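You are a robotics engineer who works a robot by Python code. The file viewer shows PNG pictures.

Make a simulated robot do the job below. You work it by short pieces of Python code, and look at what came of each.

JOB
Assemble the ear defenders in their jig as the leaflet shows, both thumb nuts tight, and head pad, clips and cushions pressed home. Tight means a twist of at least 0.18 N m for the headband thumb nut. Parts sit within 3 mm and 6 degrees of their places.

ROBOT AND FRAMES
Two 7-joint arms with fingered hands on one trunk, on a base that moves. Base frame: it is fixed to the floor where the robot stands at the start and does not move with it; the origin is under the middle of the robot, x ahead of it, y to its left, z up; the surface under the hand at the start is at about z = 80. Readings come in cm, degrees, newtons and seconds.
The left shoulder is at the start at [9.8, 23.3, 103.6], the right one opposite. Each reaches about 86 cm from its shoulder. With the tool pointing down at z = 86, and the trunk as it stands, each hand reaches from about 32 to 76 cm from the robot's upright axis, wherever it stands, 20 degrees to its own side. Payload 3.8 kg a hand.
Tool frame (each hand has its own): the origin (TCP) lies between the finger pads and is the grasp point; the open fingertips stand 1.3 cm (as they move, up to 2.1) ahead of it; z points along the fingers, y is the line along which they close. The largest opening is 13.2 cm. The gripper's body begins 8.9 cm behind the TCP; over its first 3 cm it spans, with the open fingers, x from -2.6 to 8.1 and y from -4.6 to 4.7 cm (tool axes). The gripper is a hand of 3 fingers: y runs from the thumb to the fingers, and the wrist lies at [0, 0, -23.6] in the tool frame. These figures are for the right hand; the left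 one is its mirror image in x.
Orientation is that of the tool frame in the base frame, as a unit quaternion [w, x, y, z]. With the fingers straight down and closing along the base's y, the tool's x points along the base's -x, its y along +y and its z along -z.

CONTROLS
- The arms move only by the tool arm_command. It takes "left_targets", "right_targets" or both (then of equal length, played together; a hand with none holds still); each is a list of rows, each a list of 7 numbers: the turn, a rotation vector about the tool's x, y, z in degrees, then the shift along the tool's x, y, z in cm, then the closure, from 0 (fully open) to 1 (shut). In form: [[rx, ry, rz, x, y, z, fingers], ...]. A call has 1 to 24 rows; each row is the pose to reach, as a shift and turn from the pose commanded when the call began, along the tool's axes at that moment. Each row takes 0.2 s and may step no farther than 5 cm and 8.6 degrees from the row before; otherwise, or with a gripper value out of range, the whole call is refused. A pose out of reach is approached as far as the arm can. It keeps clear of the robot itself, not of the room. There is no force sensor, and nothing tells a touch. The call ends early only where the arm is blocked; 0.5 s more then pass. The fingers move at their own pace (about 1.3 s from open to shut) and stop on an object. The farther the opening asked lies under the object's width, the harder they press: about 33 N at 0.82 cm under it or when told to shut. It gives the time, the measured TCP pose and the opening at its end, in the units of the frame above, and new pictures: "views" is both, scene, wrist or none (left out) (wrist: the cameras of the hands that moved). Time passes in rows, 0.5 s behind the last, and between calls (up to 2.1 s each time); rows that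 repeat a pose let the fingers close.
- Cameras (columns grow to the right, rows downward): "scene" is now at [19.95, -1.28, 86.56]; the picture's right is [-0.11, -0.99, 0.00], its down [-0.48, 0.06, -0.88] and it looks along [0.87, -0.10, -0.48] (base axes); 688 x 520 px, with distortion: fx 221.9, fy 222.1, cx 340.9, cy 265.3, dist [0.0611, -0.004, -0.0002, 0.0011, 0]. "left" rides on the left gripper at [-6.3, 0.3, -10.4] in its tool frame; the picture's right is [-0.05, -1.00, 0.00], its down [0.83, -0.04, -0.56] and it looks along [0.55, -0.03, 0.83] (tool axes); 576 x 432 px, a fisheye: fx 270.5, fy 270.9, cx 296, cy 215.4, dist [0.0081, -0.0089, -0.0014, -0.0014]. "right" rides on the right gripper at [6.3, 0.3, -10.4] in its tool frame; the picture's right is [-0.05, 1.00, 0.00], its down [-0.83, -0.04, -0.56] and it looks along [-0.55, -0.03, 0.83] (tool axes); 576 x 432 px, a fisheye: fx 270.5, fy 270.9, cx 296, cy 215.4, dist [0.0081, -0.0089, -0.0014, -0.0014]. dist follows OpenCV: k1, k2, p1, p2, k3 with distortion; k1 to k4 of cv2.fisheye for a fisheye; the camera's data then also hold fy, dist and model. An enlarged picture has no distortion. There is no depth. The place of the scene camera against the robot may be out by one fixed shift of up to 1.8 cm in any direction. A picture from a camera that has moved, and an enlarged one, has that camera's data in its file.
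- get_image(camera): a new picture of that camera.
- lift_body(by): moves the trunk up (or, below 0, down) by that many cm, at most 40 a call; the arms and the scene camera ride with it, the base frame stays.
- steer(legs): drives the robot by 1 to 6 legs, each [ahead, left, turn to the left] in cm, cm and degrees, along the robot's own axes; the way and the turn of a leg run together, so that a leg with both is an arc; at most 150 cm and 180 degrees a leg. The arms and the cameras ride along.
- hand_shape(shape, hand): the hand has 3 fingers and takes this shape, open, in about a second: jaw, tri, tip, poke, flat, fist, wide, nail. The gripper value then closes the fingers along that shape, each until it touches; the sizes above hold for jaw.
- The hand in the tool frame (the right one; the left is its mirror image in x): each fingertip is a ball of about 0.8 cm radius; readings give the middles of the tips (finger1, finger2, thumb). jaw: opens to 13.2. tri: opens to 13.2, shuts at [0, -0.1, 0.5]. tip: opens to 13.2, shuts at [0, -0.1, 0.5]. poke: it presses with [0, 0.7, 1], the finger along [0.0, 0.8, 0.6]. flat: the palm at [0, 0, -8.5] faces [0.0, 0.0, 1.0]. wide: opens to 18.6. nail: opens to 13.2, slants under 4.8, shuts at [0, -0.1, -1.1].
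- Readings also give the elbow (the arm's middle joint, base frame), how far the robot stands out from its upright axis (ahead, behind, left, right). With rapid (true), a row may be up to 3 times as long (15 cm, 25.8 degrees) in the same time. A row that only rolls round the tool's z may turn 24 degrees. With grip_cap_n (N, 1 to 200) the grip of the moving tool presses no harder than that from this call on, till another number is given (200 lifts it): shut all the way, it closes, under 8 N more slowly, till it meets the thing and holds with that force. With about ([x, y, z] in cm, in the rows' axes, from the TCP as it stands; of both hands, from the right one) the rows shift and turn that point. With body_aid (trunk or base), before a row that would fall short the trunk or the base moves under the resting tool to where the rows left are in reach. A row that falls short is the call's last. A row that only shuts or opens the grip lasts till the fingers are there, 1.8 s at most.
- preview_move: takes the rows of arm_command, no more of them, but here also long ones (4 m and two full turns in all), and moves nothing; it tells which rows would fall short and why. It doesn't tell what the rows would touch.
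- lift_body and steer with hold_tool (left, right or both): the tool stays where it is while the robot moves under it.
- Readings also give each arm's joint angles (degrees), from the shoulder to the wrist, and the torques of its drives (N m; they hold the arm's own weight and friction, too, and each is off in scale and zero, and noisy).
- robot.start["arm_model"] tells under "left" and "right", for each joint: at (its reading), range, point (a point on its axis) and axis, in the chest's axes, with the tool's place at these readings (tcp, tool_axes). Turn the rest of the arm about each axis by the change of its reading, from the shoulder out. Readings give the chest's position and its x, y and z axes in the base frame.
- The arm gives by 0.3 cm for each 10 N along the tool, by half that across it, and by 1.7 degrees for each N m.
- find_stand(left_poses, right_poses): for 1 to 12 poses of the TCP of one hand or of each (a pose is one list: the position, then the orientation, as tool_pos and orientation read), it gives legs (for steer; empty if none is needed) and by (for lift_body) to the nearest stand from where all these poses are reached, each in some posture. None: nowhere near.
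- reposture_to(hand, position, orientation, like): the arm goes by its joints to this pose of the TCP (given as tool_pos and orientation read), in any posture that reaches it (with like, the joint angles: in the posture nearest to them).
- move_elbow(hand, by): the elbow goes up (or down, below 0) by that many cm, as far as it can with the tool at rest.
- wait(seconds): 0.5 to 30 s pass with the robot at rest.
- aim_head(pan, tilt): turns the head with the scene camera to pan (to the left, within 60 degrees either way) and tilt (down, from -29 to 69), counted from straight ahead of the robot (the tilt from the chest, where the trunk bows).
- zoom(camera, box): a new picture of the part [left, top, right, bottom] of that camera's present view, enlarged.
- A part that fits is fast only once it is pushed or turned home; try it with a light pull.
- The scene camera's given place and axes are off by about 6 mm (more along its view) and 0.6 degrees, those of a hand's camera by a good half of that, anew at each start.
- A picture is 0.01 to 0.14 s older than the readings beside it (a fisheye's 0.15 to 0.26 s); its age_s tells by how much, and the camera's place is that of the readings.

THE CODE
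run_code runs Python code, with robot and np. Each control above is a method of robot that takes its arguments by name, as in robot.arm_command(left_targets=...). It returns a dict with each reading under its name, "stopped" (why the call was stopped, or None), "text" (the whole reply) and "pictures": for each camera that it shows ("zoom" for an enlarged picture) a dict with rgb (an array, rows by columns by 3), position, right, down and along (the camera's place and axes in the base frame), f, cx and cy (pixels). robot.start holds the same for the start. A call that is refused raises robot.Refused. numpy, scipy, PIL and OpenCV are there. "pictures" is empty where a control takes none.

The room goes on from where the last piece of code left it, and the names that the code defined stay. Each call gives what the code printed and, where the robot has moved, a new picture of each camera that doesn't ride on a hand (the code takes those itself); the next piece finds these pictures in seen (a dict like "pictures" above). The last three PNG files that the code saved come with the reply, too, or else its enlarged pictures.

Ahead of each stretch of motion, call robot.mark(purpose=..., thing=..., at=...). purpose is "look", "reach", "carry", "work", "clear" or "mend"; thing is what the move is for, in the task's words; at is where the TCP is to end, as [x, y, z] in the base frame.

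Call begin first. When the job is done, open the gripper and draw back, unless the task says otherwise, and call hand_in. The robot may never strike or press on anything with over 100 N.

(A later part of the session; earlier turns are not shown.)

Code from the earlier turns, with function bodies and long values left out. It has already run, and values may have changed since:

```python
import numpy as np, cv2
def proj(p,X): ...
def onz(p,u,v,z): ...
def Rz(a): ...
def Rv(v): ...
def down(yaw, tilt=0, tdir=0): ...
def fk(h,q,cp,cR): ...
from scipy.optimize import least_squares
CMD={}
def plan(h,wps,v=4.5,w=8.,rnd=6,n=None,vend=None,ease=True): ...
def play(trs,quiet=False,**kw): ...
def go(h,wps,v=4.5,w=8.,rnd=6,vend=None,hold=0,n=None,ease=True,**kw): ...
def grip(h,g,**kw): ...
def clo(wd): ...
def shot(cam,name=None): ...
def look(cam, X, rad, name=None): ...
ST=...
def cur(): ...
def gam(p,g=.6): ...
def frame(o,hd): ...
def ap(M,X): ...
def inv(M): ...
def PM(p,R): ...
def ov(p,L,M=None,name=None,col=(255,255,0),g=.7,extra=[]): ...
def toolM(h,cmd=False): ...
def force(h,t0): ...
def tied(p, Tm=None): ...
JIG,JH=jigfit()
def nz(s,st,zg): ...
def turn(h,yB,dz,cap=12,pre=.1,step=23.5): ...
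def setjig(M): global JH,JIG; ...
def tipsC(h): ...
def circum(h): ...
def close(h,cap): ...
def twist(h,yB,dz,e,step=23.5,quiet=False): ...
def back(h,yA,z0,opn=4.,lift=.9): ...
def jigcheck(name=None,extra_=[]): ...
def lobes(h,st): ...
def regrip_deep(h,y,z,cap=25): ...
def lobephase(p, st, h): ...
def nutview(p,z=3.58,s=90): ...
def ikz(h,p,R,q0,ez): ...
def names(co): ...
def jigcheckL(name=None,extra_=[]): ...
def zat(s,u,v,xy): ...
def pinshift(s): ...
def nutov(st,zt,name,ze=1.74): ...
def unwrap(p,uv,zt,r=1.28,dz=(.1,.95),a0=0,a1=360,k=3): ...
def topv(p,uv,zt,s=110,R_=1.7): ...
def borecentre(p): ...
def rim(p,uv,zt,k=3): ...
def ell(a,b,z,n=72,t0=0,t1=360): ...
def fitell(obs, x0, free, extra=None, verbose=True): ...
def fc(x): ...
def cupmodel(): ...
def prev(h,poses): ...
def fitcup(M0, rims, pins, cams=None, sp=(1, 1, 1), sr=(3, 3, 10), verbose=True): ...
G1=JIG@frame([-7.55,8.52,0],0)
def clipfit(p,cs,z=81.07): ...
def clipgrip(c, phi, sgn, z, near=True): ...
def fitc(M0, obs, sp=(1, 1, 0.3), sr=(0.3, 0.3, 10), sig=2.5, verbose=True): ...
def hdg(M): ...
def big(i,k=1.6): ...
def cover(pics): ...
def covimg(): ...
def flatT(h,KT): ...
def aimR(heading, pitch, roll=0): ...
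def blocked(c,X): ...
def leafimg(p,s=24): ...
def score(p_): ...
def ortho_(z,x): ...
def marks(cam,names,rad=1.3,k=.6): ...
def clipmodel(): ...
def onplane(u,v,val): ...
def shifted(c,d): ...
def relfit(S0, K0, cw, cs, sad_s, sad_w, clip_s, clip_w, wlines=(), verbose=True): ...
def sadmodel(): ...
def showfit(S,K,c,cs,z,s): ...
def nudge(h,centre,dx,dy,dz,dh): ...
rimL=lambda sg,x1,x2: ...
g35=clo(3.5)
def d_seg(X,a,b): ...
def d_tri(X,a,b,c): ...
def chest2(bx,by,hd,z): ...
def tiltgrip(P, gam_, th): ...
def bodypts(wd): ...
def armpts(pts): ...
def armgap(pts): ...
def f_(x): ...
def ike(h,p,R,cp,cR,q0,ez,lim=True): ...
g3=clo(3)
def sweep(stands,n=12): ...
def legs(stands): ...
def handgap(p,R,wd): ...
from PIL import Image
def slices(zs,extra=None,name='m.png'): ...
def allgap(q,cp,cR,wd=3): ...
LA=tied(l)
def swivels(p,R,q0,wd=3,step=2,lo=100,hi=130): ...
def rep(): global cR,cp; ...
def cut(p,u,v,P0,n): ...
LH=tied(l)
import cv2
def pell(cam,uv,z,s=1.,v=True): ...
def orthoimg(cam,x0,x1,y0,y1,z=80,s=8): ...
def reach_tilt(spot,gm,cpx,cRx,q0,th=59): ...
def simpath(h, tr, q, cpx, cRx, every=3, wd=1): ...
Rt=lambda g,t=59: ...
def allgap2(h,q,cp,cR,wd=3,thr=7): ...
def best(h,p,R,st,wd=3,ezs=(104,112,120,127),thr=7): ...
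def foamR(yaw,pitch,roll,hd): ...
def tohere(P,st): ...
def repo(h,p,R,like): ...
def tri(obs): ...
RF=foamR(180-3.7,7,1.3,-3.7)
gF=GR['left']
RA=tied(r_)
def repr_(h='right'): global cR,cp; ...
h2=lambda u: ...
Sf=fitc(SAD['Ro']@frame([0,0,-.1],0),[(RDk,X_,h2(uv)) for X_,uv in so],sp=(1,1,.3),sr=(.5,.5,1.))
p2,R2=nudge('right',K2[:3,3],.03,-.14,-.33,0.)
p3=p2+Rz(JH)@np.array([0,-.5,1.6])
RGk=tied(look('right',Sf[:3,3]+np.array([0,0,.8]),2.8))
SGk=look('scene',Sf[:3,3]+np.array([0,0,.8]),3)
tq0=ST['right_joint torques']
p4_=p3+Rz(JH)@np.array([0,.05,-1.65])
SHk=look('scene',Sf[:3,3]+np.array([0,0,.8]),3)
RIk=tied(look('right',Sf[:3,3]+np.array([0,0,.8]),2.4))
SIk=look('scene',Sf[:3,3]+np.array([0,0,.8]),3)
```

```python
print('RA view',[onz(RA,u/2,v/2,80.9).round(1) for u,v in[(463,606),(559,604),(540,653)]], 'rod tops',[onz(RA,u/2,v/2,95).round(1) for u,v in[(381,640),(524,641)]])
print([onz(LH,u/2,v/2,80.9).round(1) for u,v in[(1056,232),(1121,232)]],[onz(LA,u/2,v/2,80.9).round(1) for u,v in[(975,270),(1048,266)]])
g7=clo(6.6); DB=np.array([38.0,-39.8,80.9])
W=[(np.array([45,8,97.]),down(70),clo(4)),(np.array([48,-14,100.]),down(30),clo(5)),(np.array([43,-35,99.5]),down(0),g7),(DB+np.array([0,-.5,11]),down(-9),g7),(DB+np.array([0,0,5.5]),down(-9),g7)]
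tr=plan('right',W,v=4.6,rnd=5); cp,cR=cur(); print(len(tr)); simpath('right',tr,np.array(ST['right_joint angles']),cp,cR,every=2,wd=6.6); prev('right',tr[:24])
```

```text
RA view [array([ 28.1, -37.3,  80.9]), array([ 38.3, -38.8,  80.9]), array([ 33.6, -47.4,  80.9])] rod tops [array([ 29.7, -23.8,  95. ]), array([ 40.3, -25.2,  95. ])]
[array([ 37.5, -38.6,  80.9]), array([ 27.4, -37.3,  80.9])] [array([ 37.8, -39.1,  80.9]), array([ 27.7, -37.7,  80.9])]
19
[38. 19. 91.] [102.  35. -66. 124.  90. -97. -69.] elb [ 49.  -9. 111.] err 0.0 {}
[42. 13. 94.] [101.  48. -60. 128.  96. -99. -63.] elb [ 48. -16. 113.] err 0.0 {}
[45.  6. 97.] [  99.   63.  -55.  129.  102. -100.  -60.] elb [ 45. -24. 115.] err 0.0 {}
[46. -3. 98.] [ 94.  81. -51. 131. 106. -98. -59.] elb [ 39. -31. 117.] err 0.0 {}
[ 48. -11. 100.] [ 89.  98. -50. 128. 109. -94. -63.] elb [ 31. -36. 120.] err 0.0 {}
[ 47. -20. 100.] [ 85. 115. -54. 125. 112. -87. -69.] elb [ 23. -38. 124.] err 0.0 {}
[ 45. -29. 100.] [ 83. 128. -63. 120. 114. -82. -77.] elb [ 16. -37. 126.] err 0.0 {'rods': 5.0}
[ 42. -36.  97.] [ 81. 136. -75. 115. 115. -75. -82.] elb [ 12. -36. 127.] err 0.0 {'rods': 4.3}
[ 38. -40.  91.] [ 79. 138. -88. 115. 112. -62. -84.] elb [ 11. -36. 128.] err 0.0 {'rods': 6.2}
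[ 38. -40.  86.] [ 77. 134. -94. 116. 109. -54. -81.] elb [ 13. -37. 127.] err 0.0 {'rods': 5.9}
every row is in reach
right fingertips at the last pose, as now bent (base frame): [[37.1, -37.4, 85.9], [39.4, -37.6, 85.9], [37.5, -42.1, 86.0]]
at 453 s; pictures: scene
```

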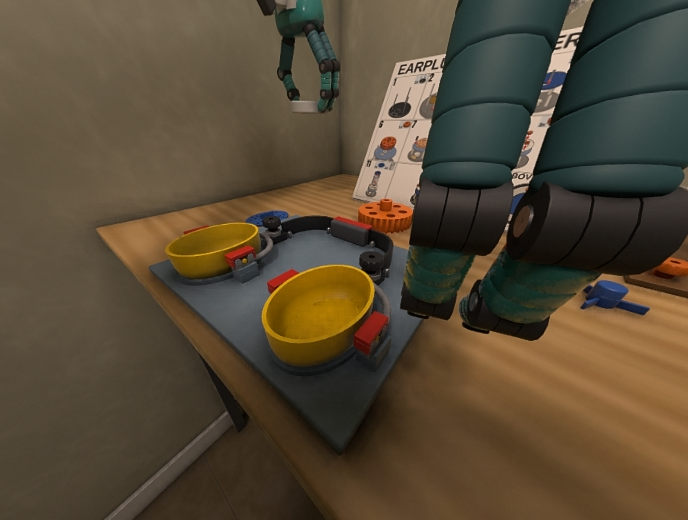

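```python
DB=np.array([38.0,-39.1,80.9]); robot.mark(purpose='reach',thing='damper',at=[38.,-39.1,81.4])
W=[(np.array([45,8,97.]),down(70),clo(4)),(np.array([48,-14,100.]),down(30),clo(5)),(np.array([43,-35,99.5]),down(0),g7),(DB+np.array([0,-.8,11]),down(-8),g7),(DB+np.array([0,0,5.]),down(-8),g7)]
go('right',W,v=4.6,rnd=5,hold=2); repr_()
r_=shot('right'); Image.fromarray(r_['rgb']).resize((1152,864)).save('l.png'); RJ=tied(r_); RJz=tied(look('right',DB,5,'z1.png')); RJa=tied(look('right',np.array([27.8,-37.6,80.9]),5,'z2.png')); RJg=tied(look('right',np.array([33,-48.5,80.5]),6)); RJc=tied(look('right',np.array([52.5,-37,81]),7))
```

```text
right [ 37.96 -38.92  85.82] yaw -7.9 z [-0.002  0.002 -1.   ] w 6.52 | off [-0.04  0.18 -0.08] [0.12 0.11 0.09]
   q [71.6, 133.3, -90.9, 117.2, 109.7, -50.7, -81.3] tq [2.06, 5.96, 6.24, -2.78, 0.02, 0.05, 0.19] elb [14.42, -36.74, 127.78]
   t 457.0 base [7.33, 14.68, 6.5] chest [9.89, 15.03, 112.19] out [69.6, 28.0, 45.2, 64.3] stopped None
   gaps {'rods': 5.3}
at 457 s; pictures: scene, l.png, z1.png, z2.png
```

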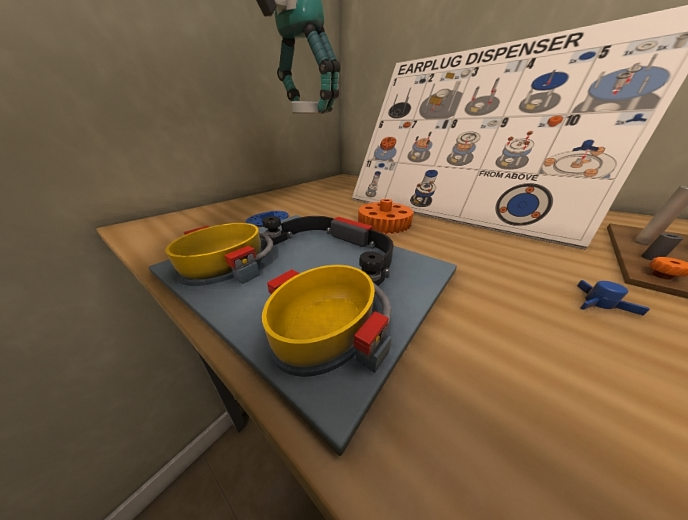

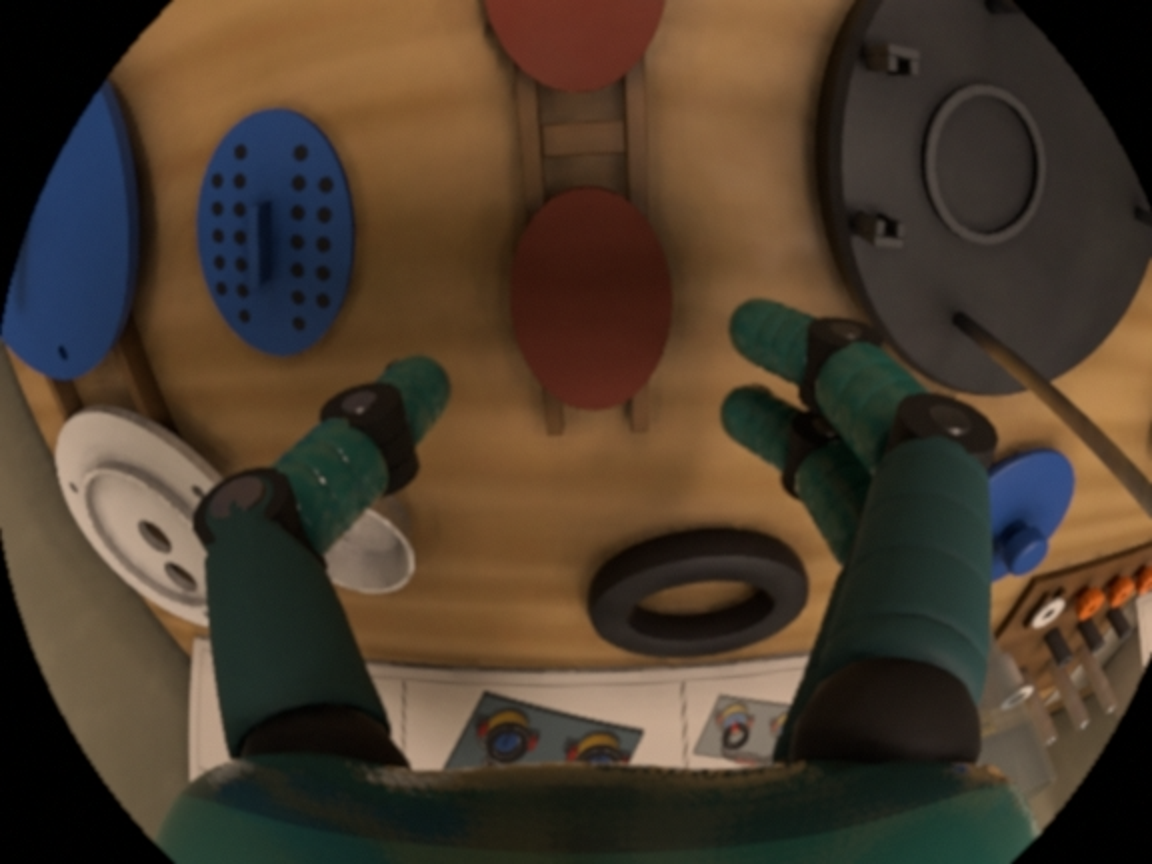

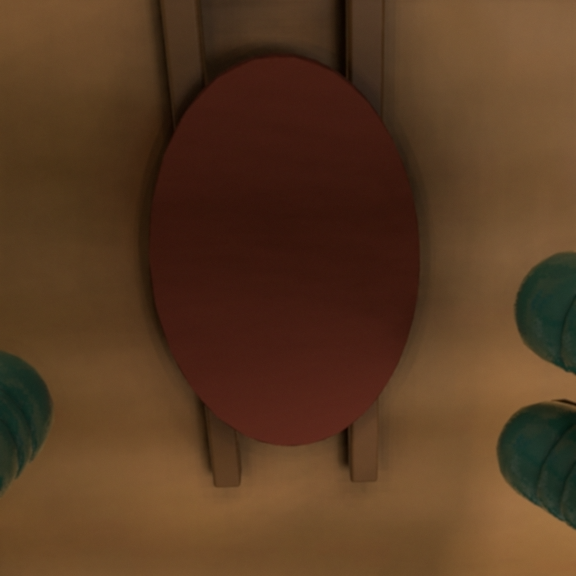

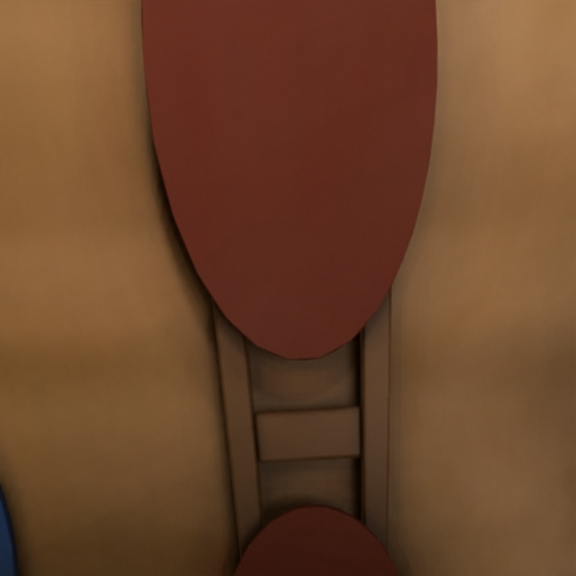

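```python
def contour(cam,fn,seed=None,step=6):
    a=cv2.GaussianBlur(cam['rgb'].astype('float32'),(0,0),1.0); m=fn(a[...,0],a[...,1],a[...,2]).astype('uint8'); m=cv2.morphologyEx(m,cv2.MORPH_OPEN,np.ones((3,3),'uint8'))
    cs,_=cv2.findContours(m,cv2.RETR_EXTERNAL,cv2.CHAIN_APPROX_NONE)
    c=max(cs,key=cv2.contourArea) if seed is None else max(cs,key=lambda c:cv2.pointPolygonTest(c,(float(seed[0]),float(seed[1])),True))
    c=c[:,0][::step].astype(float); h_,w_=m.shape; return c[(c[:,0]>2)&(c[:,1]>2)&(c[:,0]<w_-3)&(c[:,1]<h_-3)]
isred=lambda r,g,b:(r>2.05*g)&(r>25)
cB=contour(RJz,isred,(285,250)); 
for z in(80.7,80.9,81.1): e=pell(RJz,cB,z)
eB=pell(RJz,cB,80.9); im=ov(RJz,[ell(eB[3],eB[4],0)],frame(eB[:3],eB[5])); im=np.array(im)
for u in cB: cv2.circle(im,(int(u[0]),int(u[1])),1,(0,255,255))
Image.fromarray(im).save('z1.png')
print('rail ends',[onz(RJz,u,v,80.55).round(2) for u,v in[(227,486),(365,481)]])
```

```text
(38.04, -38.86, 80.7, 3.76, 2.51, -8.0)
(37.96, -38.85, 80.9, 3.72, 2.48, -8.0)
(37.89, -38.83, 81.1, 3.67, 2.45, -8.0)
(37.96, -38.85, 80.9, 3.72, 2.48, -8.0)
rail ends [array([ 42.67, -41.02,  80.55]), array([ 43.1 , -38.  ,  80.55])]
at 457 s; pictures: z1.png
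```

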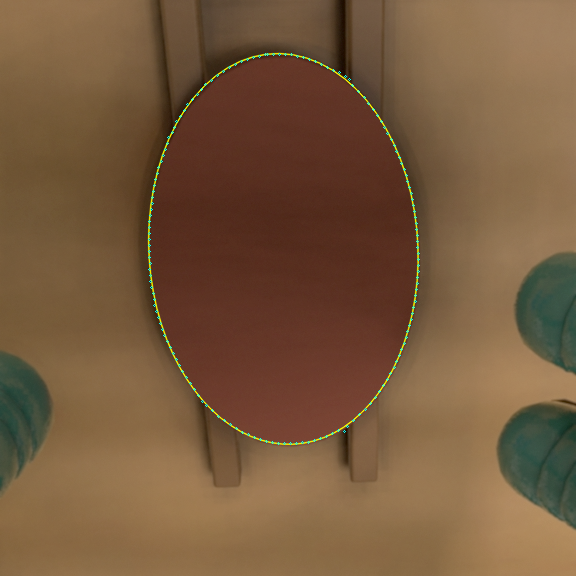

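```python
Rd=down(-8); pd=np.array([37.98,-38.85,81.35])-Rd@np.array([0,.22,0]); tq0=ST['right_joint torques']
go('right',[(pd+np.array([0,0,1.5]),Rd,g7),(pd,Rd,g7)],v=1.5,rnd=1,hold=2); force('right',tq0)
RKz=tied(look('right',DB,5.5,'z1.png'))
```

```text
right [ 37.84 -38.91  81.52] yaw -7.9 z [ 0.     0.004 -1.   ] w 6.52 | off [-0.11  0.16  0.17] [ 0.23 -0.02  0.09]
   q [68.9, 127.9, -95.0, 115.9, 106.5, -43.2, -79.1] tq [3.07, 6.61, 4.71, -1.97, 0.09, 0.01, 0.11] elb [16.32, -37.28, 126.57]
   t 458.6 base [7.33, 14.68, 6.5] chest [9.89, 15.04, 112.19] out [69.6, 28.0, 45.2, 64.3] stopped None
   push on the world ~ [-0.  0. -3.] N; dtq [ 1.01  0.65 -1.53  0.81  0.07 -0.04 -0.08]
at 459 s; pictures: scene, z1.png
```

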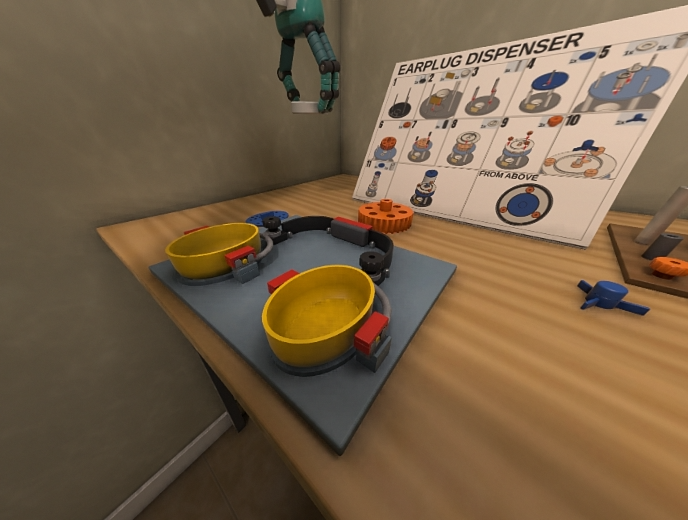

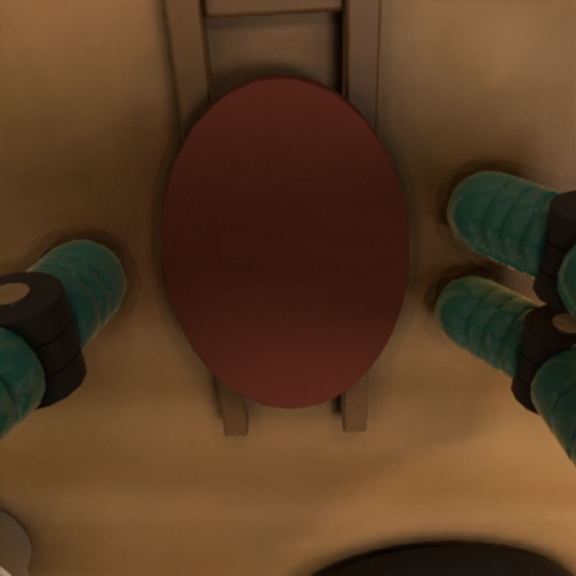

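```python
gD=clo(3.9); grip('right',gD,grip_cap_n=6); print(ST['right_fingertips'])
RLz=tied(look('right',DB,5.5,'z1.png'))
```

```text
right [ 37.84 -38.89  81.5 ] yaw -7.9 z [-0.002  0.004 -1.   ] w 4.53 | off [-0.11  0.18  0.15] [0.24 0.1  0.09]
   q [68.8, 127.9, -95.0, 115.9, 106.4, -43.2, -78.9] tq [2.04, 6.12, 5.08, -1.96, -0.01, -0.03, 0.13] elb [16.32, -37.28, 126.57]
   t 459.6 base [7.33, 14.68, 6.5] chest [9.9, 15.04, 112.18] out [69.6, 28.0, 45.2, 63.8] stopped None
[[1.18, 3.08, 0.61], [-1.13, 3.12, 0.41], [-0.01, -2.99, 0.4]]
at 460 s; pictures: scene, z1.png
```

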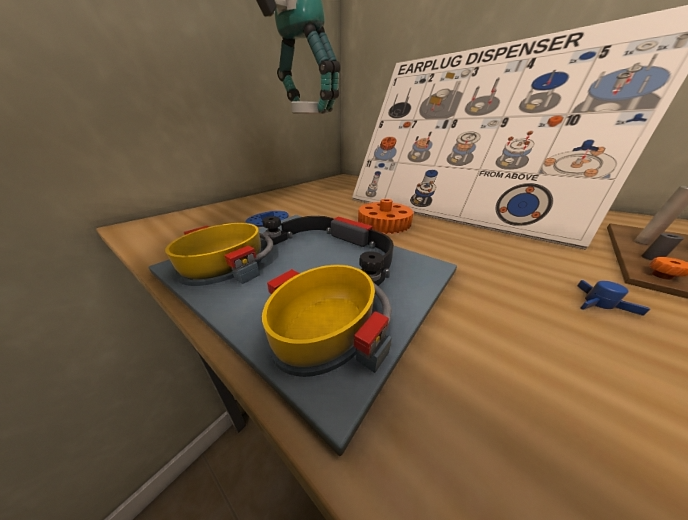

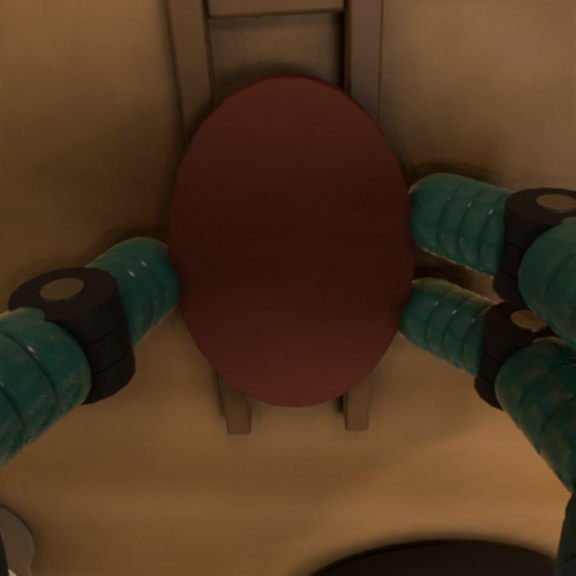

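```python
robot.mark(purpose='carry',thing='damper',at=[39.1,46.,86.])
go('right',[(pd+np.array([0,0,1.]),Rd,gD),(pd+np.array([0,-.3,5.]),Rd,gD)],v=1.4,rnd=1,hold=2); print(ST['right_fingertips'])
Tm=toolM('right',True); RMz=tied(look('right',ap(Tm,np.array([0,.2,.5])),5.5,'z1.png')); r_=shot('right'); Image.fromarray(r_['rgb']).resize((1152,864)).save('l.png')
cp,cR=cur(); RcL=down(-6.6)
WR=[(np.array([39,-39.5,94.]),Rd,gD),(np.array([43.5,-34,100.]),Rd,gD),(np.array([48,-14,100.]),RcL,gD),(np.array([44,20,96.]),RcL,gD),(np.array([39.3,44,91.]),RcL,gD),(np.array([39.1,45.8,88.]),RcL,gD)]
trR=plan('right',WR,v=4.6,rnd=5); print(len(trR)); qR=simpath('right',trR,np.array(ST['right_joint angles']),cp,cR,every=3,wd=5); prev('right',trR[:24])
def selfgap(qL,qR):
    out=[]
    for h,q,wd in(('left',qL,6),('right',qR,6)):
        P,R,pts=fk(h,q,cp,cR); X,rad=armpts(pts); H=P+(bodypts(wd)*([1,1,1] if h=='left' else [-1,1,1]))@R.T; out.append((np.r_[X,H],np.r_[rad,np.zeros(len(H))]))
    D=np.linalg.norm(out[0][0][:,None]-out[1][0][None],axis=2)-out[0][1][:,None]-out[1][1][None]; return D.min().round(1)
print('now',selfgap(np.array(ST['left_joint angles']),qR))
for pl in([50,61,101],[54,62,103],[46,62,100]):
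    trL=plan('left',[(np.array(pl,float),RF,gF)],v=4.); qL=simpath('left',trL,np.array(ST['left_joint angles']),cp,cR,every=30,wd=6); print(selfgap(qL,qR))
```

```text
right [ 37.74 -39.28  86.27] yaw -7.9 z [-0.002  0.002 -1.   ] w 4.47 | off [-0.21  0.09 -0.08] [0.12 0.11 0.09]
   q [72.9, 133.8, -91.2, 116.6, 110.1, -52.0, -82.2] tq [2.43, 5.52, 6.41, -2.4, 0.09, -0.02, 0.08] elb [13.63, -36.71, 127.43]
   t 461.1 base [7.33, 14.68, 6.5] chest [9.91, 15.03, 112.16] out [69.6, 28.0, 45.2, 64.1] stopped None
[[1.18, 3.08, 0.61], [-1.13, 3.12, 0.41], [-0.01, -2.99, 0.4]]
24
[ 38. -39.  89.] [ 74. 136. -88. 116. 112. -56. -83.] elb [ 13. -36. 128.] err 0.0 {'rods': 5.9}
[ 43. -35.  99.] [ 77. 135. -67. 115. 117. -76. -74.] elb [ 13. -36. 128.] err 0.0 {'rods': 4.8}
[ 46. -22. 100.] [ 79. 119. -51. 124. 114. -85. -46.] elb [ 21. -38. 125.] err 0.0 {'rods': 6.9}
[47. -9. 99.] [ 89.  93. -48. 129. 108. -96. -15.] elb [ 34. -35. 119.] err 0.0 {}
[46.  5. 98.] [100.  66. -55. 128. 103. -99.  10.] elb [ 45. -25. 116.] err 0.0 {}
[44. 18. 96.] [107.  42. -63. 116.  97. -98.  22.] elb [ 49. -12. 115.] err 0.0 {}
[42. 31. 94.] [113.  19. -68.  96.  92. -95.  24.] elb [ 48.   1. 114.] err 0.0 {}
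[40. 43. 91.] [118.  -4. -71.  66.  90. -92.  17.] elb [ 42.  13. 114.] err 0.0 {}
[39. 46. 88.] [118. -11. -73.  54.  88. -89.  13.] elb [ 39.  16. 112.] err 0.0 {}
every row is in reach
right fingertips at the last pose, as now bent (base frame): [[38.2, 49.1, 87.5], [40.5, 48.8, 87.5], [38.6, 42.9, 87.6]]
now -0.4
[68. 55. 99.] [102.  61. -60.  58. -93.  96.  99.] elb [ 36.  60. 116.] err 0.0 {}
[ 50.  61. 101.] [ 88.  99. -54. 102. -77.  90. 108.] elb [ 19.  70. 120.] err 0.0 {'lwall': 3.7}
7.5
[69. 56. 99.] [103.  61. -60.  56. -93.  96.  98.] elb [ 37.  59. 116.] err 0.0 {}
[ 54.  62. 103.] [ 93.  91. -54.  90. -80.  96. 104.] elb [ 23.  69. 119.] err 0.0 {'lwall': 4.1}
10.8
[68. 55. 99.] [102.  62. -60.  58. -93.  96.  99.] elb [ 36.  60. 116.] err 0.0 {}
[ 46.  62. 100.] [ 84. 107. -55. 109. -73.  85. 106.] elb [ 14.  70. 122.] err 0.0 {'lwall': 4.0}
6.2
at 461 s; pictures: scene, z1.png, l.png
```

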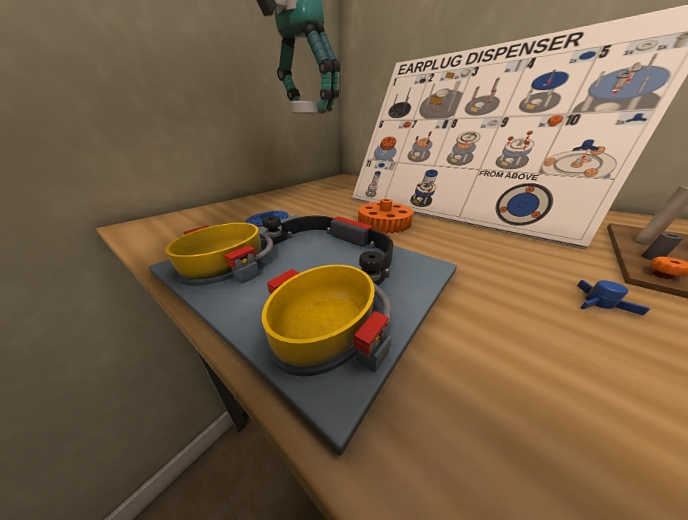

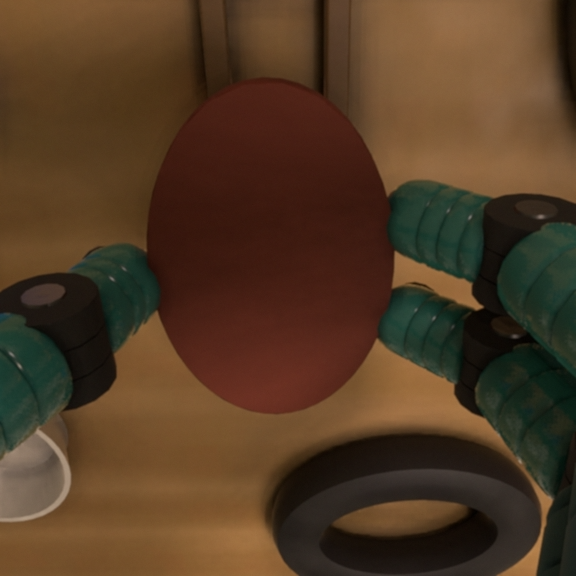

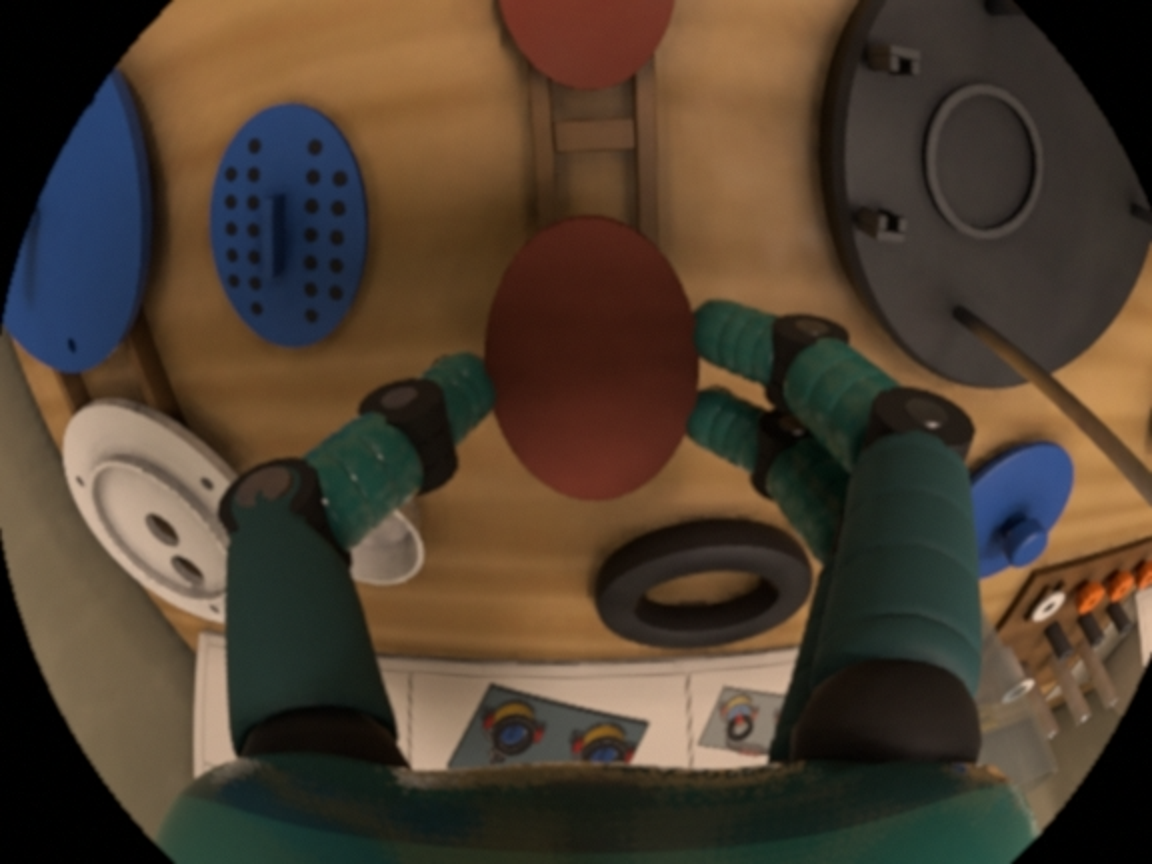

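```python
trR=plan('right',WR,v=4.85,rnd=5); n=len(trR); print(n)
pLw=np.array([56,60,103.]); trL=plan('left',[(pLw,RF,gF)],n=12); trL=trL+[trL[-1]]*(n-len(trL))
if n<24: trR=trR+[trR[-1]]*(24-n); trL=trL+[trL[-1]]*(24-n)
play({'right':trR,'left':trL}); repr_(); repr_('left'); print(selfgap(np.array(ST['left_joint angles']),np.array(ST['right_joint angles'])))
RNz=tied(look('right',G1[:3,3]+np.array([0,0,4]),7,'z1.png')); SNz=look('scene',G1[:3,3]+np.array([0,0,4.5]),7,'z2.png')
```

```text
23
right [38.98 45.78 88.07] yaw -6.7 z [ 0.  0. -1.] w 4.45 | off [-0.12 -0.02  0.07] [ 0.    0.   -0.05]
   q [117.1, -11.3, -71.9, 54.5, 86.9, -89.4, 12.7] tq [16.84, 3.43, 6.86, 0.63, -0.02, 0.15, 0.13] elb [39.36, 15.86, 112.12]
left [ 56.07  59.83 103.08] yaw 176.4 z [ 0.119 -0.03  -0.992] w 5.52 | off [ 0.07 -0.17  0.08] [0.03 0.08 0.06]
   q [93.8, 85.7, -53.1, 87.9, -82.4, 97.9, 106.6] tq [10.03, 6.55, 8.05, -0.81, 0.0, -0.16, -0.13] elb [25.34, 67.52, 118.96]
   t 466.1 base [7.33, 14.68, 6.5] chest [9.88, 15.05, 112.4] out [56.4, 28.0, 57.1, 32.1] stopped None
   gaps {}
   gaps {'lwall': 4.7}
9.6
at 466 s; pictures: scene, z1.png, z2.png
```

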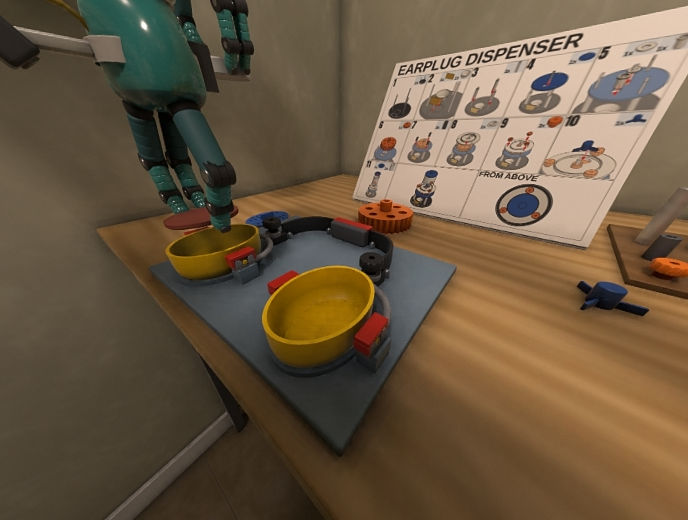

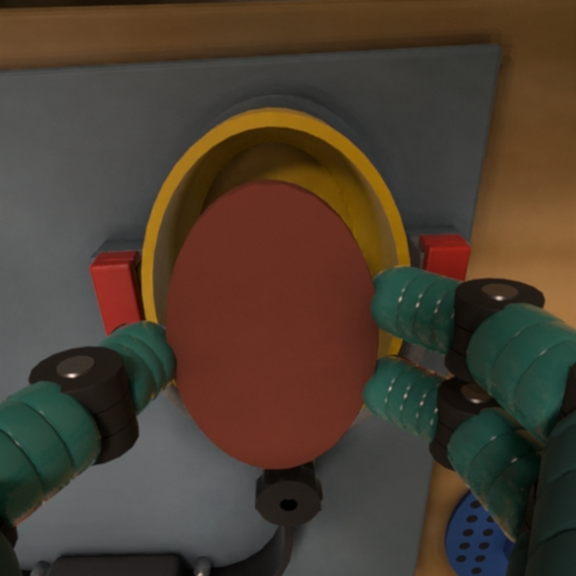

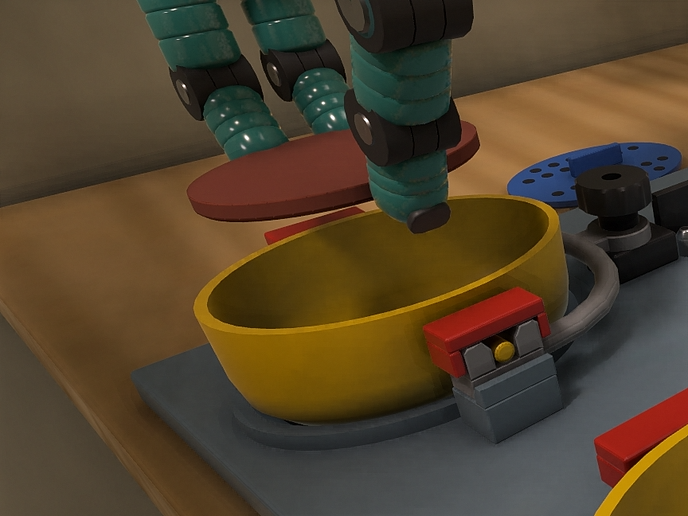

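```python
def fitring(M0,sets,sp=(1,1,.5),sr=(.5,.5,5),sig=1.5,v=True):
    # sets: (camera, pixels, a, b, z in the model)
    s0=np.r_[sp,sr]; mk=lambda x:M0@PM(x[:3],Rv(x[3:]))
    def f(x):
        M=mk(x); out=[]
        for c,U,a,b,z in sets:
            q=proj(c,ap(M,ell(a,b,z,361))); U=np.array(U,float); j=np.linalg.norm(U[:,None]-q[None,:-1],axis=2).argmin(1); t=q[j+1]-q[j-1-(j==0)]; t/=np.linalg.norm(t,axis=1)[:,None]; w=U-q[j]; out.append((t[:,0]*w[:,1]-t[:,1]*w[:,0])/sig)
        return np.r_[np.concatenate(out),x/s0]
    s_=least_squares(f,np.zeros(6),loss='soft_l1'); sd=np.sqrt(np.diag(np.linalg.inv(s_.jac.T@s_.jac))); M=mk(s_.x)
    if v: print('ring',M[:3,3].round(2),'hd %.1f'%hdg(M),'tilt',s_.x[3:5].round(1),'+-',sd.round(2),'rms %.1f'%(sig*np.sqrt((s_.fun[:-6]**2).mean())))
    return M
isyel=lambda r,g,b:(r>2.6*b)&(g>1.9*b)&(r>95)&(g>.62*r)
rimU=[(141,290),(143,255),(152,210),(175,163),(212,127),(245,111),(275,107),(305,112),(340,132),(375,170),(400,220),(410,260),(402,345),(146,318)]
for spz in(.02,.5): CL1=fitring(frame([39.08,46.02,84.6],-6.6),[(RNz,rimU,5,3.86,0)],sp=(1,1,spz))
Tm=toolM('right',True); cD=contour(RNz,isred,(272,320)); cD=cD[(cD[:,1]<265)|(cD[:,1]>415)]
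D0=frame(ap(Tm,np.array([0,.2,.5])),-6.6); Dn=fitring(D0,[(RNz,cD,3.72,2.48,0)],sp=(1,1,.2),sr=(1,2,5))
im=ov(RNz,[ell(5,3.86,0),ell(4.7,3.56,0)],CL1,extra=[(ap(Dn,ell(3.72,2.48,0)),(0,255,255))]); Image.fromarray(im).resize((864,864)).save('z1.png'); print((inv(CL1)@Dn)[:3,3])
```

```text
ring [39.4  46.21 84.59] hd -5.5 tilt [ 0.  -0.2] +- [0.02 0.03 0.02 0.5  0.58 1.43] rms 2.0
ring [39.41 46.2  84.38] hd -5.4 tilt [ 0.  -0.2] +- [0.02 0.03 0.1  0.5  0.58 1.64] rms 1.6
ring [39.18 46.11 87.32] hd -7.2 tilt [ 0.  -3.1] +- [0.02 0.01 0.05 1.   0.76 0.45] rms 0.8
[-0.2044081  -0.11478139  2.93316699]
at 466 s; pictures: z1.png
```

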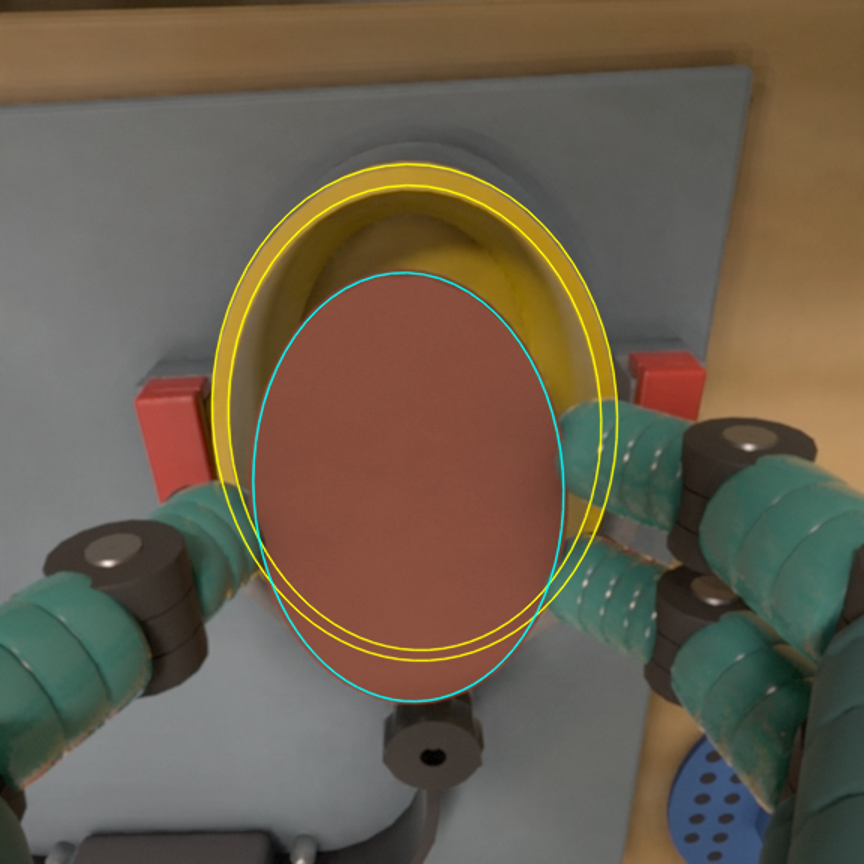

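```python
p0_,R0_=CMD['right']; Q=Rz(.8); c_=Dn[:3,3]; pdz=np.r_[(Q@(p0_-c_)+CL1[:3,3])[:2],86.2]; Rdz=Q@R0_; tq0=ST['right_joint torques']
go('right',[(pdz,Rdz,gD)],v=.8,hold=2); force('right',tq0)
ROz=tied(look('right',G1[:3,3]+np.array([0,0,4]),6,'z1.png')); SOz=look('scene',G1[:3,3]+np.array([0,0,3.5]),6,'z2.png')
```

```text
right [39.19 45.91 86.33] yaw -6.1 z [ 0.002  0.002 -1.   ] w 4.45 | off [-0.14  0.02  0.13] [ 0.11 -0.12 -0.27]
   q [115.3, -12.1, -73.2, 53.4, 85.6, -87.9, 11.6] tq [17.7, 2.52, 7.2, 1.08, 0.07, 0.03, 0.14] elb [38.69, 15.92, 111.27]
   t 467.4 base [7.33, 14.68, 6.5] chest [9.88, 15.04, 112.4] out [56.4, 28.0, 57.1, 32.2] stopped None
   push on the world ~ [-1. -0.  2.] N; dtq [ 0.86 -0.91  0.34  0.45  0.09 -0.12  0.01]
at 467 s; pictures: scene, z1.png, z2.png
```

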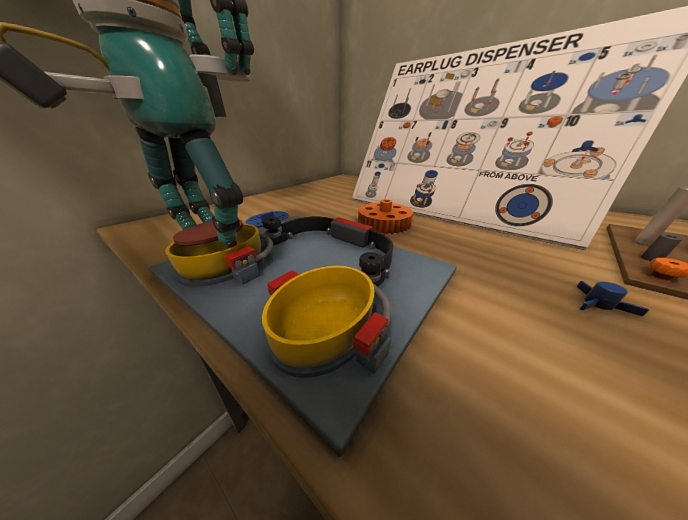

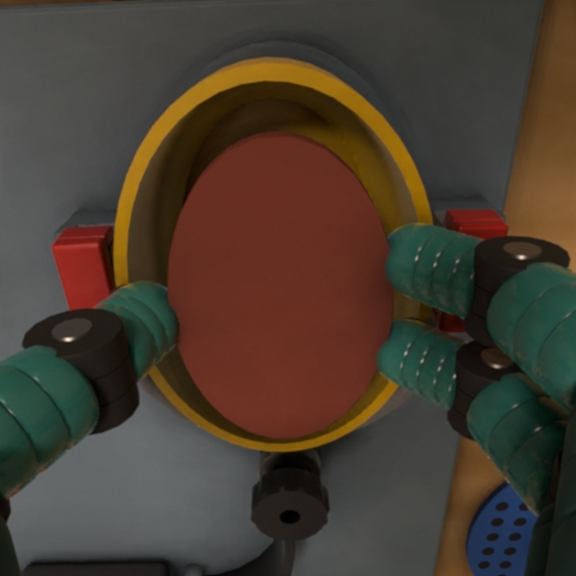

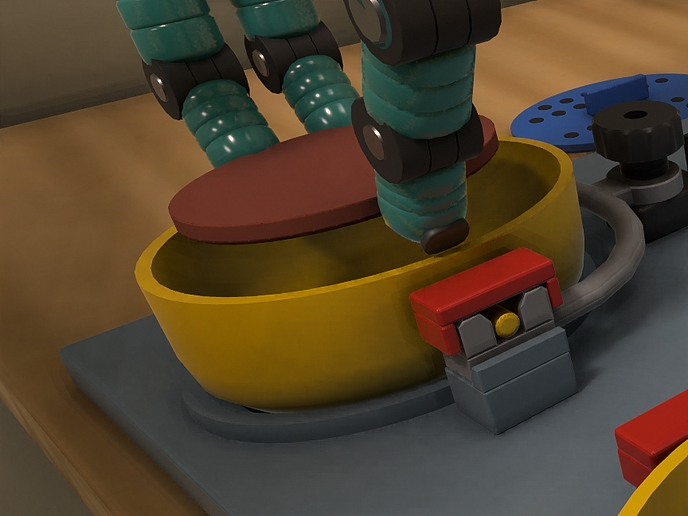

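```python
rim2=[(113,270),(116,215),(131,160),(160,112),(200,78),(240,61),(272,57),(310,63),(355,88),(395,133),(422,188),(433,222),(397,390),(365,425),(325,445),(285,451),(245,447),(205,431),(170,404),(148,374)]
CL2=fitring(CL1,[(ROz,rim2,5,3.86,0)],sp=(1,1,.5),sr=(.5,1,5))
Tm2=toolM('right',True); cD=contour(ROz,isred,(280,280)); cD=cD[((cD[:,1]<220)|(cD[:,1]>385))]
Dn2=fitring(Tm2@inv(Tm)@Dn,[(ROz,cD,3.72,2.48,0)],sp=(1,1,.2),sr=(1,2,5)); rel=inv(CL2)@Dn2; print(rel[:3,3].round(2),hdg(rel))
if np.linalg.norm(rel[:2,3])<.25 and abs(hdg(rel))<3:
    grip('right',clo(6.0))
    robot.mark(purpose='clear',thing='damper',at=(pdz+np.array([0,-1,4])).round(1).tolist())
    RPz=tied(look('right',G1[:3,3]+np.array([0,0,2.5]),6,'z1.png')); SPz=look('scene',G1[:3,3]+np.array([0,0,3.5]),6,'z2.png')
```

```text
ring [39.47 46.06 84.6 ] hd -5.5 tilt [ 0.  -2.8] +- [0.01 0.02 0.06 0.5  0.92 0.79] rms 1.2
ring [39.37 46.2  85.64] hd -6.4 tilt [-0.   1.3] +- [0.01 0.01 0.05 1.   0.68 0.49] rms 0.8
[-0.06  0.12  1.04] -0.9112148639648754
right [39.2  45.91 86.35] yaw -6.1 z [ 0.002  0.002 -1.   ] w 5.93 | off [-0.13  0.02  0.15] [ 0.11 -0.12 -0.27]
   q [115.3, -12.1, -73.2, 53.5, 85.6, -87.9, 11.6] tq [17.69, 2.18, 6.69, 0.71, 0.06, 0.1, 0.08] elb [39.16, 16.1, 111.07]
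   t 468.6 base [7.33, 14.68, 6.5] chest [9.88, 15.04, 112.4] out [56.4, 28.0, 57.1, 32.2] stopped None
at 469 s; pictures: scene, z1.png, z2.png
```

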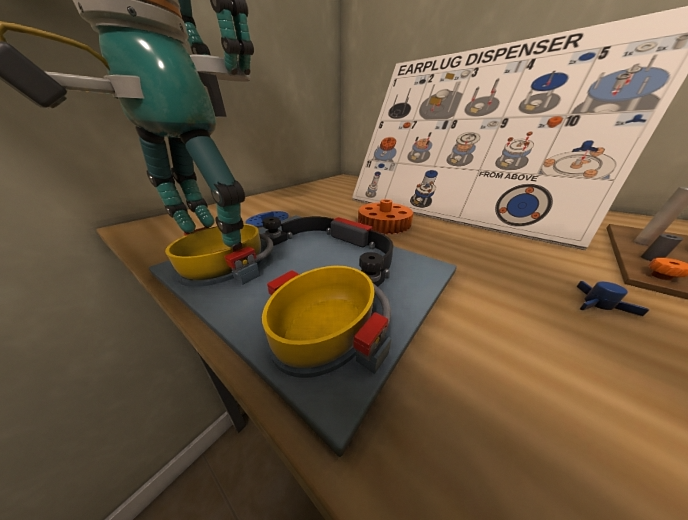

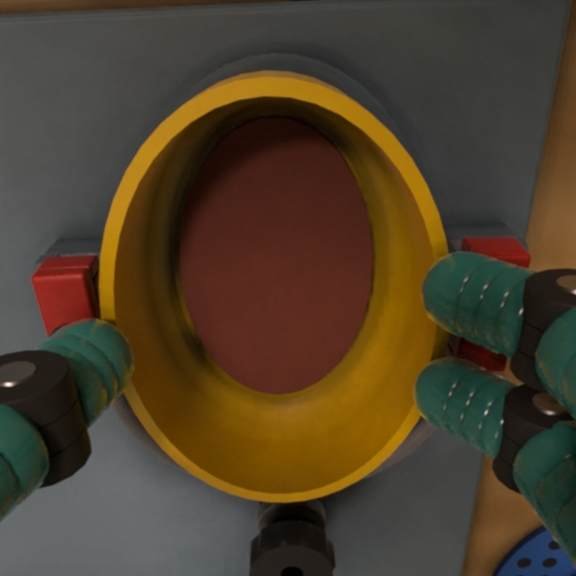

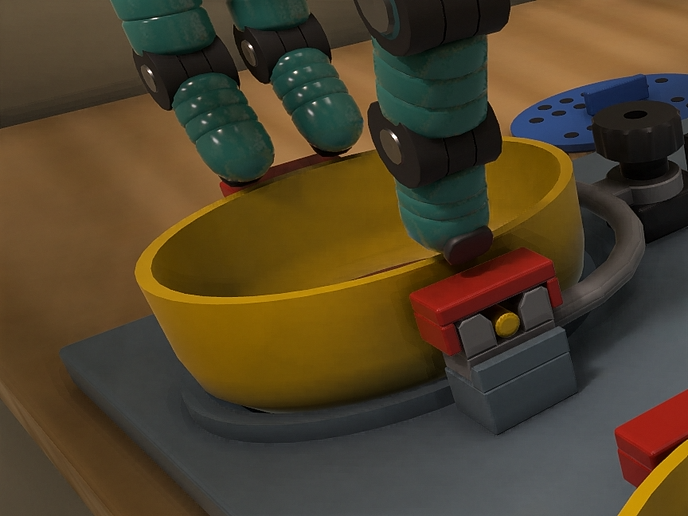

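```python
rim3=[(98,290),(103,230),(122,175),(155,125),(200,92),(240,75),(272,71),(310,76),(360,101),(405,147),(435,200),(447,250),(412,432),(375,472),(330,494),(283,502),(235,494),(190,472),(152,438),(128,402)]
CL3=fitring(CL2,[(RPz,rim3,5,3.86,0)],sp=(1,1,.5),sr=(.5,1,5))
cD=contour(RPz,lambda r,g,b:(r>1.75*g)&(r>25),(275,250))
for sr_ in((.3,.3,8),(3,3,8)):
    Dn3=fitring(frame(CL3[:3,3]-np.array([0,0,2.8]),-6.5),[(RPz,cD,3.72,2.48,0)],sp=(1,1,.6),sr=sr_); rel=inv(frame(CL3[:3,3],hdg(CL3)))@Dn3; print(rel[:3,3].round(2),round(hdg(rel),1))
im=ov(RPz,[ell(5,3.86,0),ell(4.7,3.56,0)],CL3,extra=[(ap(Dn3,ell(3.72,2.48,0)),(0,255,255))]); Image.fromarray(im).resize((864,864)).save('z1.png')
```

```text
ring [39.45 46.08 84.57] hd -5.5 tilt [-0.   0.3] +- [0.01 0.02 0.05 0.5  0.65 0.76] rms 1.0
ring [39.32 46.07 81.7 ] hd -7.8 tilt [-0.   1.4] +- [0.01 0.01 0.04 0.3  0.52 0.3 ] rms 0.7
[-0.14 -0.03 -2.87] -2.4
ring [39.31 46.07 81.74] hd -7.8 tilt [-0.1  2.2] +- [0.01 0.02 0.04 2.96 0.49 1.14] rms 0.6
[-0.14 -0.03 -2.83] -2.3
at 469 s; pictures: z1.png
```

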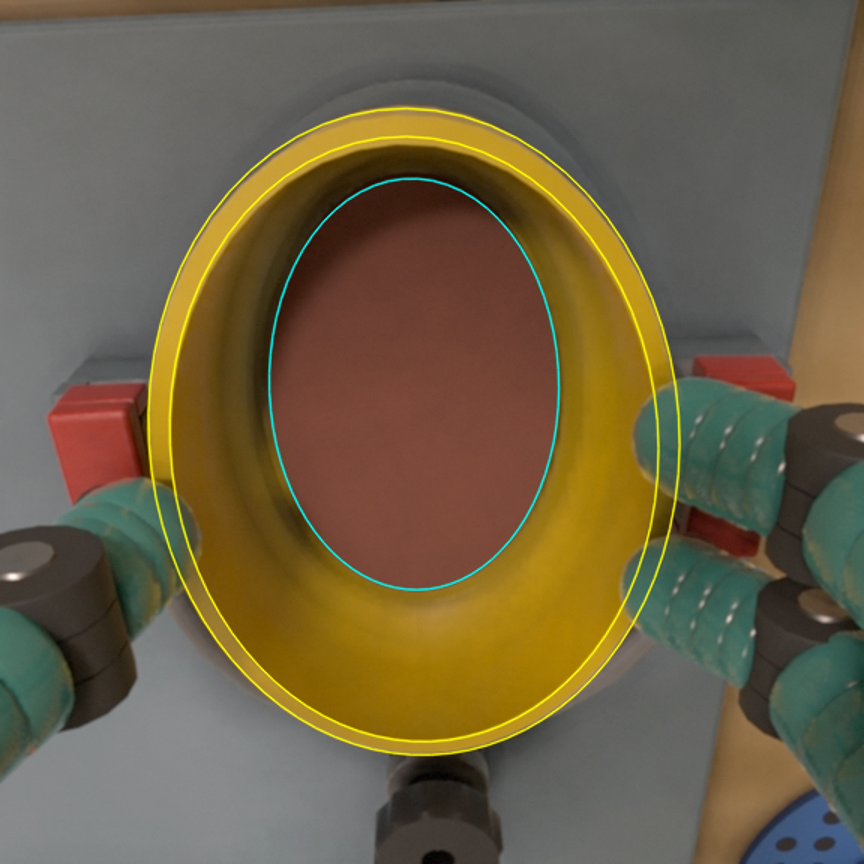

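```python
cA=contour(RJa,isred,(290,150)); DA=fitring(frame([27.9,-37.4,80.9],-8),[(RJa,cA[(cA[:,1]>10)&(cA[:,1]<362)],3.72,2.48,0)],sp=(1,1,.1))
pa=DA[:3,3]-Rd@np.array([0,.25,0]); pa[2]=81.4; cp,cR=cur()
WR=[(pdz+np.array([0,-1,4.5]),Rdz,g7),(np.array([44,20,96.]),RcL,g7),(np.array([48,-14,100.]),RcL,g7),(np.array([43,-35,99.5]),Rd,g7),(np.array([37,-39.5,90.]),Rd,g7),(pa+np.array([1,-.3,4.8]),Rd,g7),(pa+np.array([0,0,3.8]),Rd,g7)]
trR=plan('right',WR,v=4.85,rnd=5); print(len(trR)); qR=simpath('right',trR,np.array(ST['right_joint angles']),cp,cR,every=2,wd=6.6); prev('right',trR[-22:]+[(pa,Rd,g7)])
```

```text
ring [ 27.9  -37.42  80.83] hd -9.1 tilt [-0.  -3.6] +- [0.01 0.01 0.02 0.5  1.31 0.31] rms 1.4
24
[39. 45. 89.] [117. -10. -71.  56.  87. -90.  12.] elb [ 40.  15. 112.] err 0.0 {}
[41. 38. 92.] [115.   6. -69.  80.  89. -94.  21.] elb [ 45.   8. 114.] err 0.0 {}
[42. 28. 94.] [111.  22. -67. 100.  92. -97.  24.] elb [ 49.  -1. 114.] err 0.0 {}
[44. 19. 96.] [107.  38. -63. 114.  96. -99.  23.] elb [ 49. -10. 115.] err 0.0 {}
[45. 10. 97.] [ 102.   56.  -57.  125.  100. -100.   16.] elb [ 47. -20. 115.] err 0.0 {}
[46.  0. 98.] [ 95.  74. -51. 130. 104. -99.   3.] elb [ 41. -29. 117.] err 0.0 {}
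[47. -9. 99.] [ 88.  94. -48. 129. 108. -95. -17.] elb [ 33. -35. 119.] err 0.0 {}
[ 47. -19. 100.] [ 83. 113. -52. 126. 112. -88. -39.] elb [ 24. -38. 124.] err 0.0 {}
[ 45. -28. 100.] [ 82. 128. -62. 121. 114. -81. -60.] elb [ 16. -37. 127.] err 0.0 {'rods': 6.2}
[ 41. -36.  97.] [ 81. 136. -76. 116. 114. -73. -77.] elb [ 12. -36. 128.] err 0.0 {'rods': 3.7}
[ 35. -39.  90.] [ 79. 141. -92. 120. 110. -58. -84.] elb [ 10. -36. 128.] err 0.0 {'rods': 5.5}
[ 29. -38.  86.] [  74.  147. -101.  128.  106.  -46.  -86.] elb [  7. -34. 130.] err 0.0 {'rods': 5.3}
[ 28. -38.  85.] [  71.  147. -103.  130.  105.  -42.  -86.] elb [  8. -33. 130.] err 0.0 {'rods': 5.1}
every row is in reach
right fingertips at the last pose, as now bent (base frame): [[27.1, -33.8, 80.9], [29.5, -34.0, 80.9], [27.2, -41.5, 81.0]]
at 469 s; pictures: scene
```

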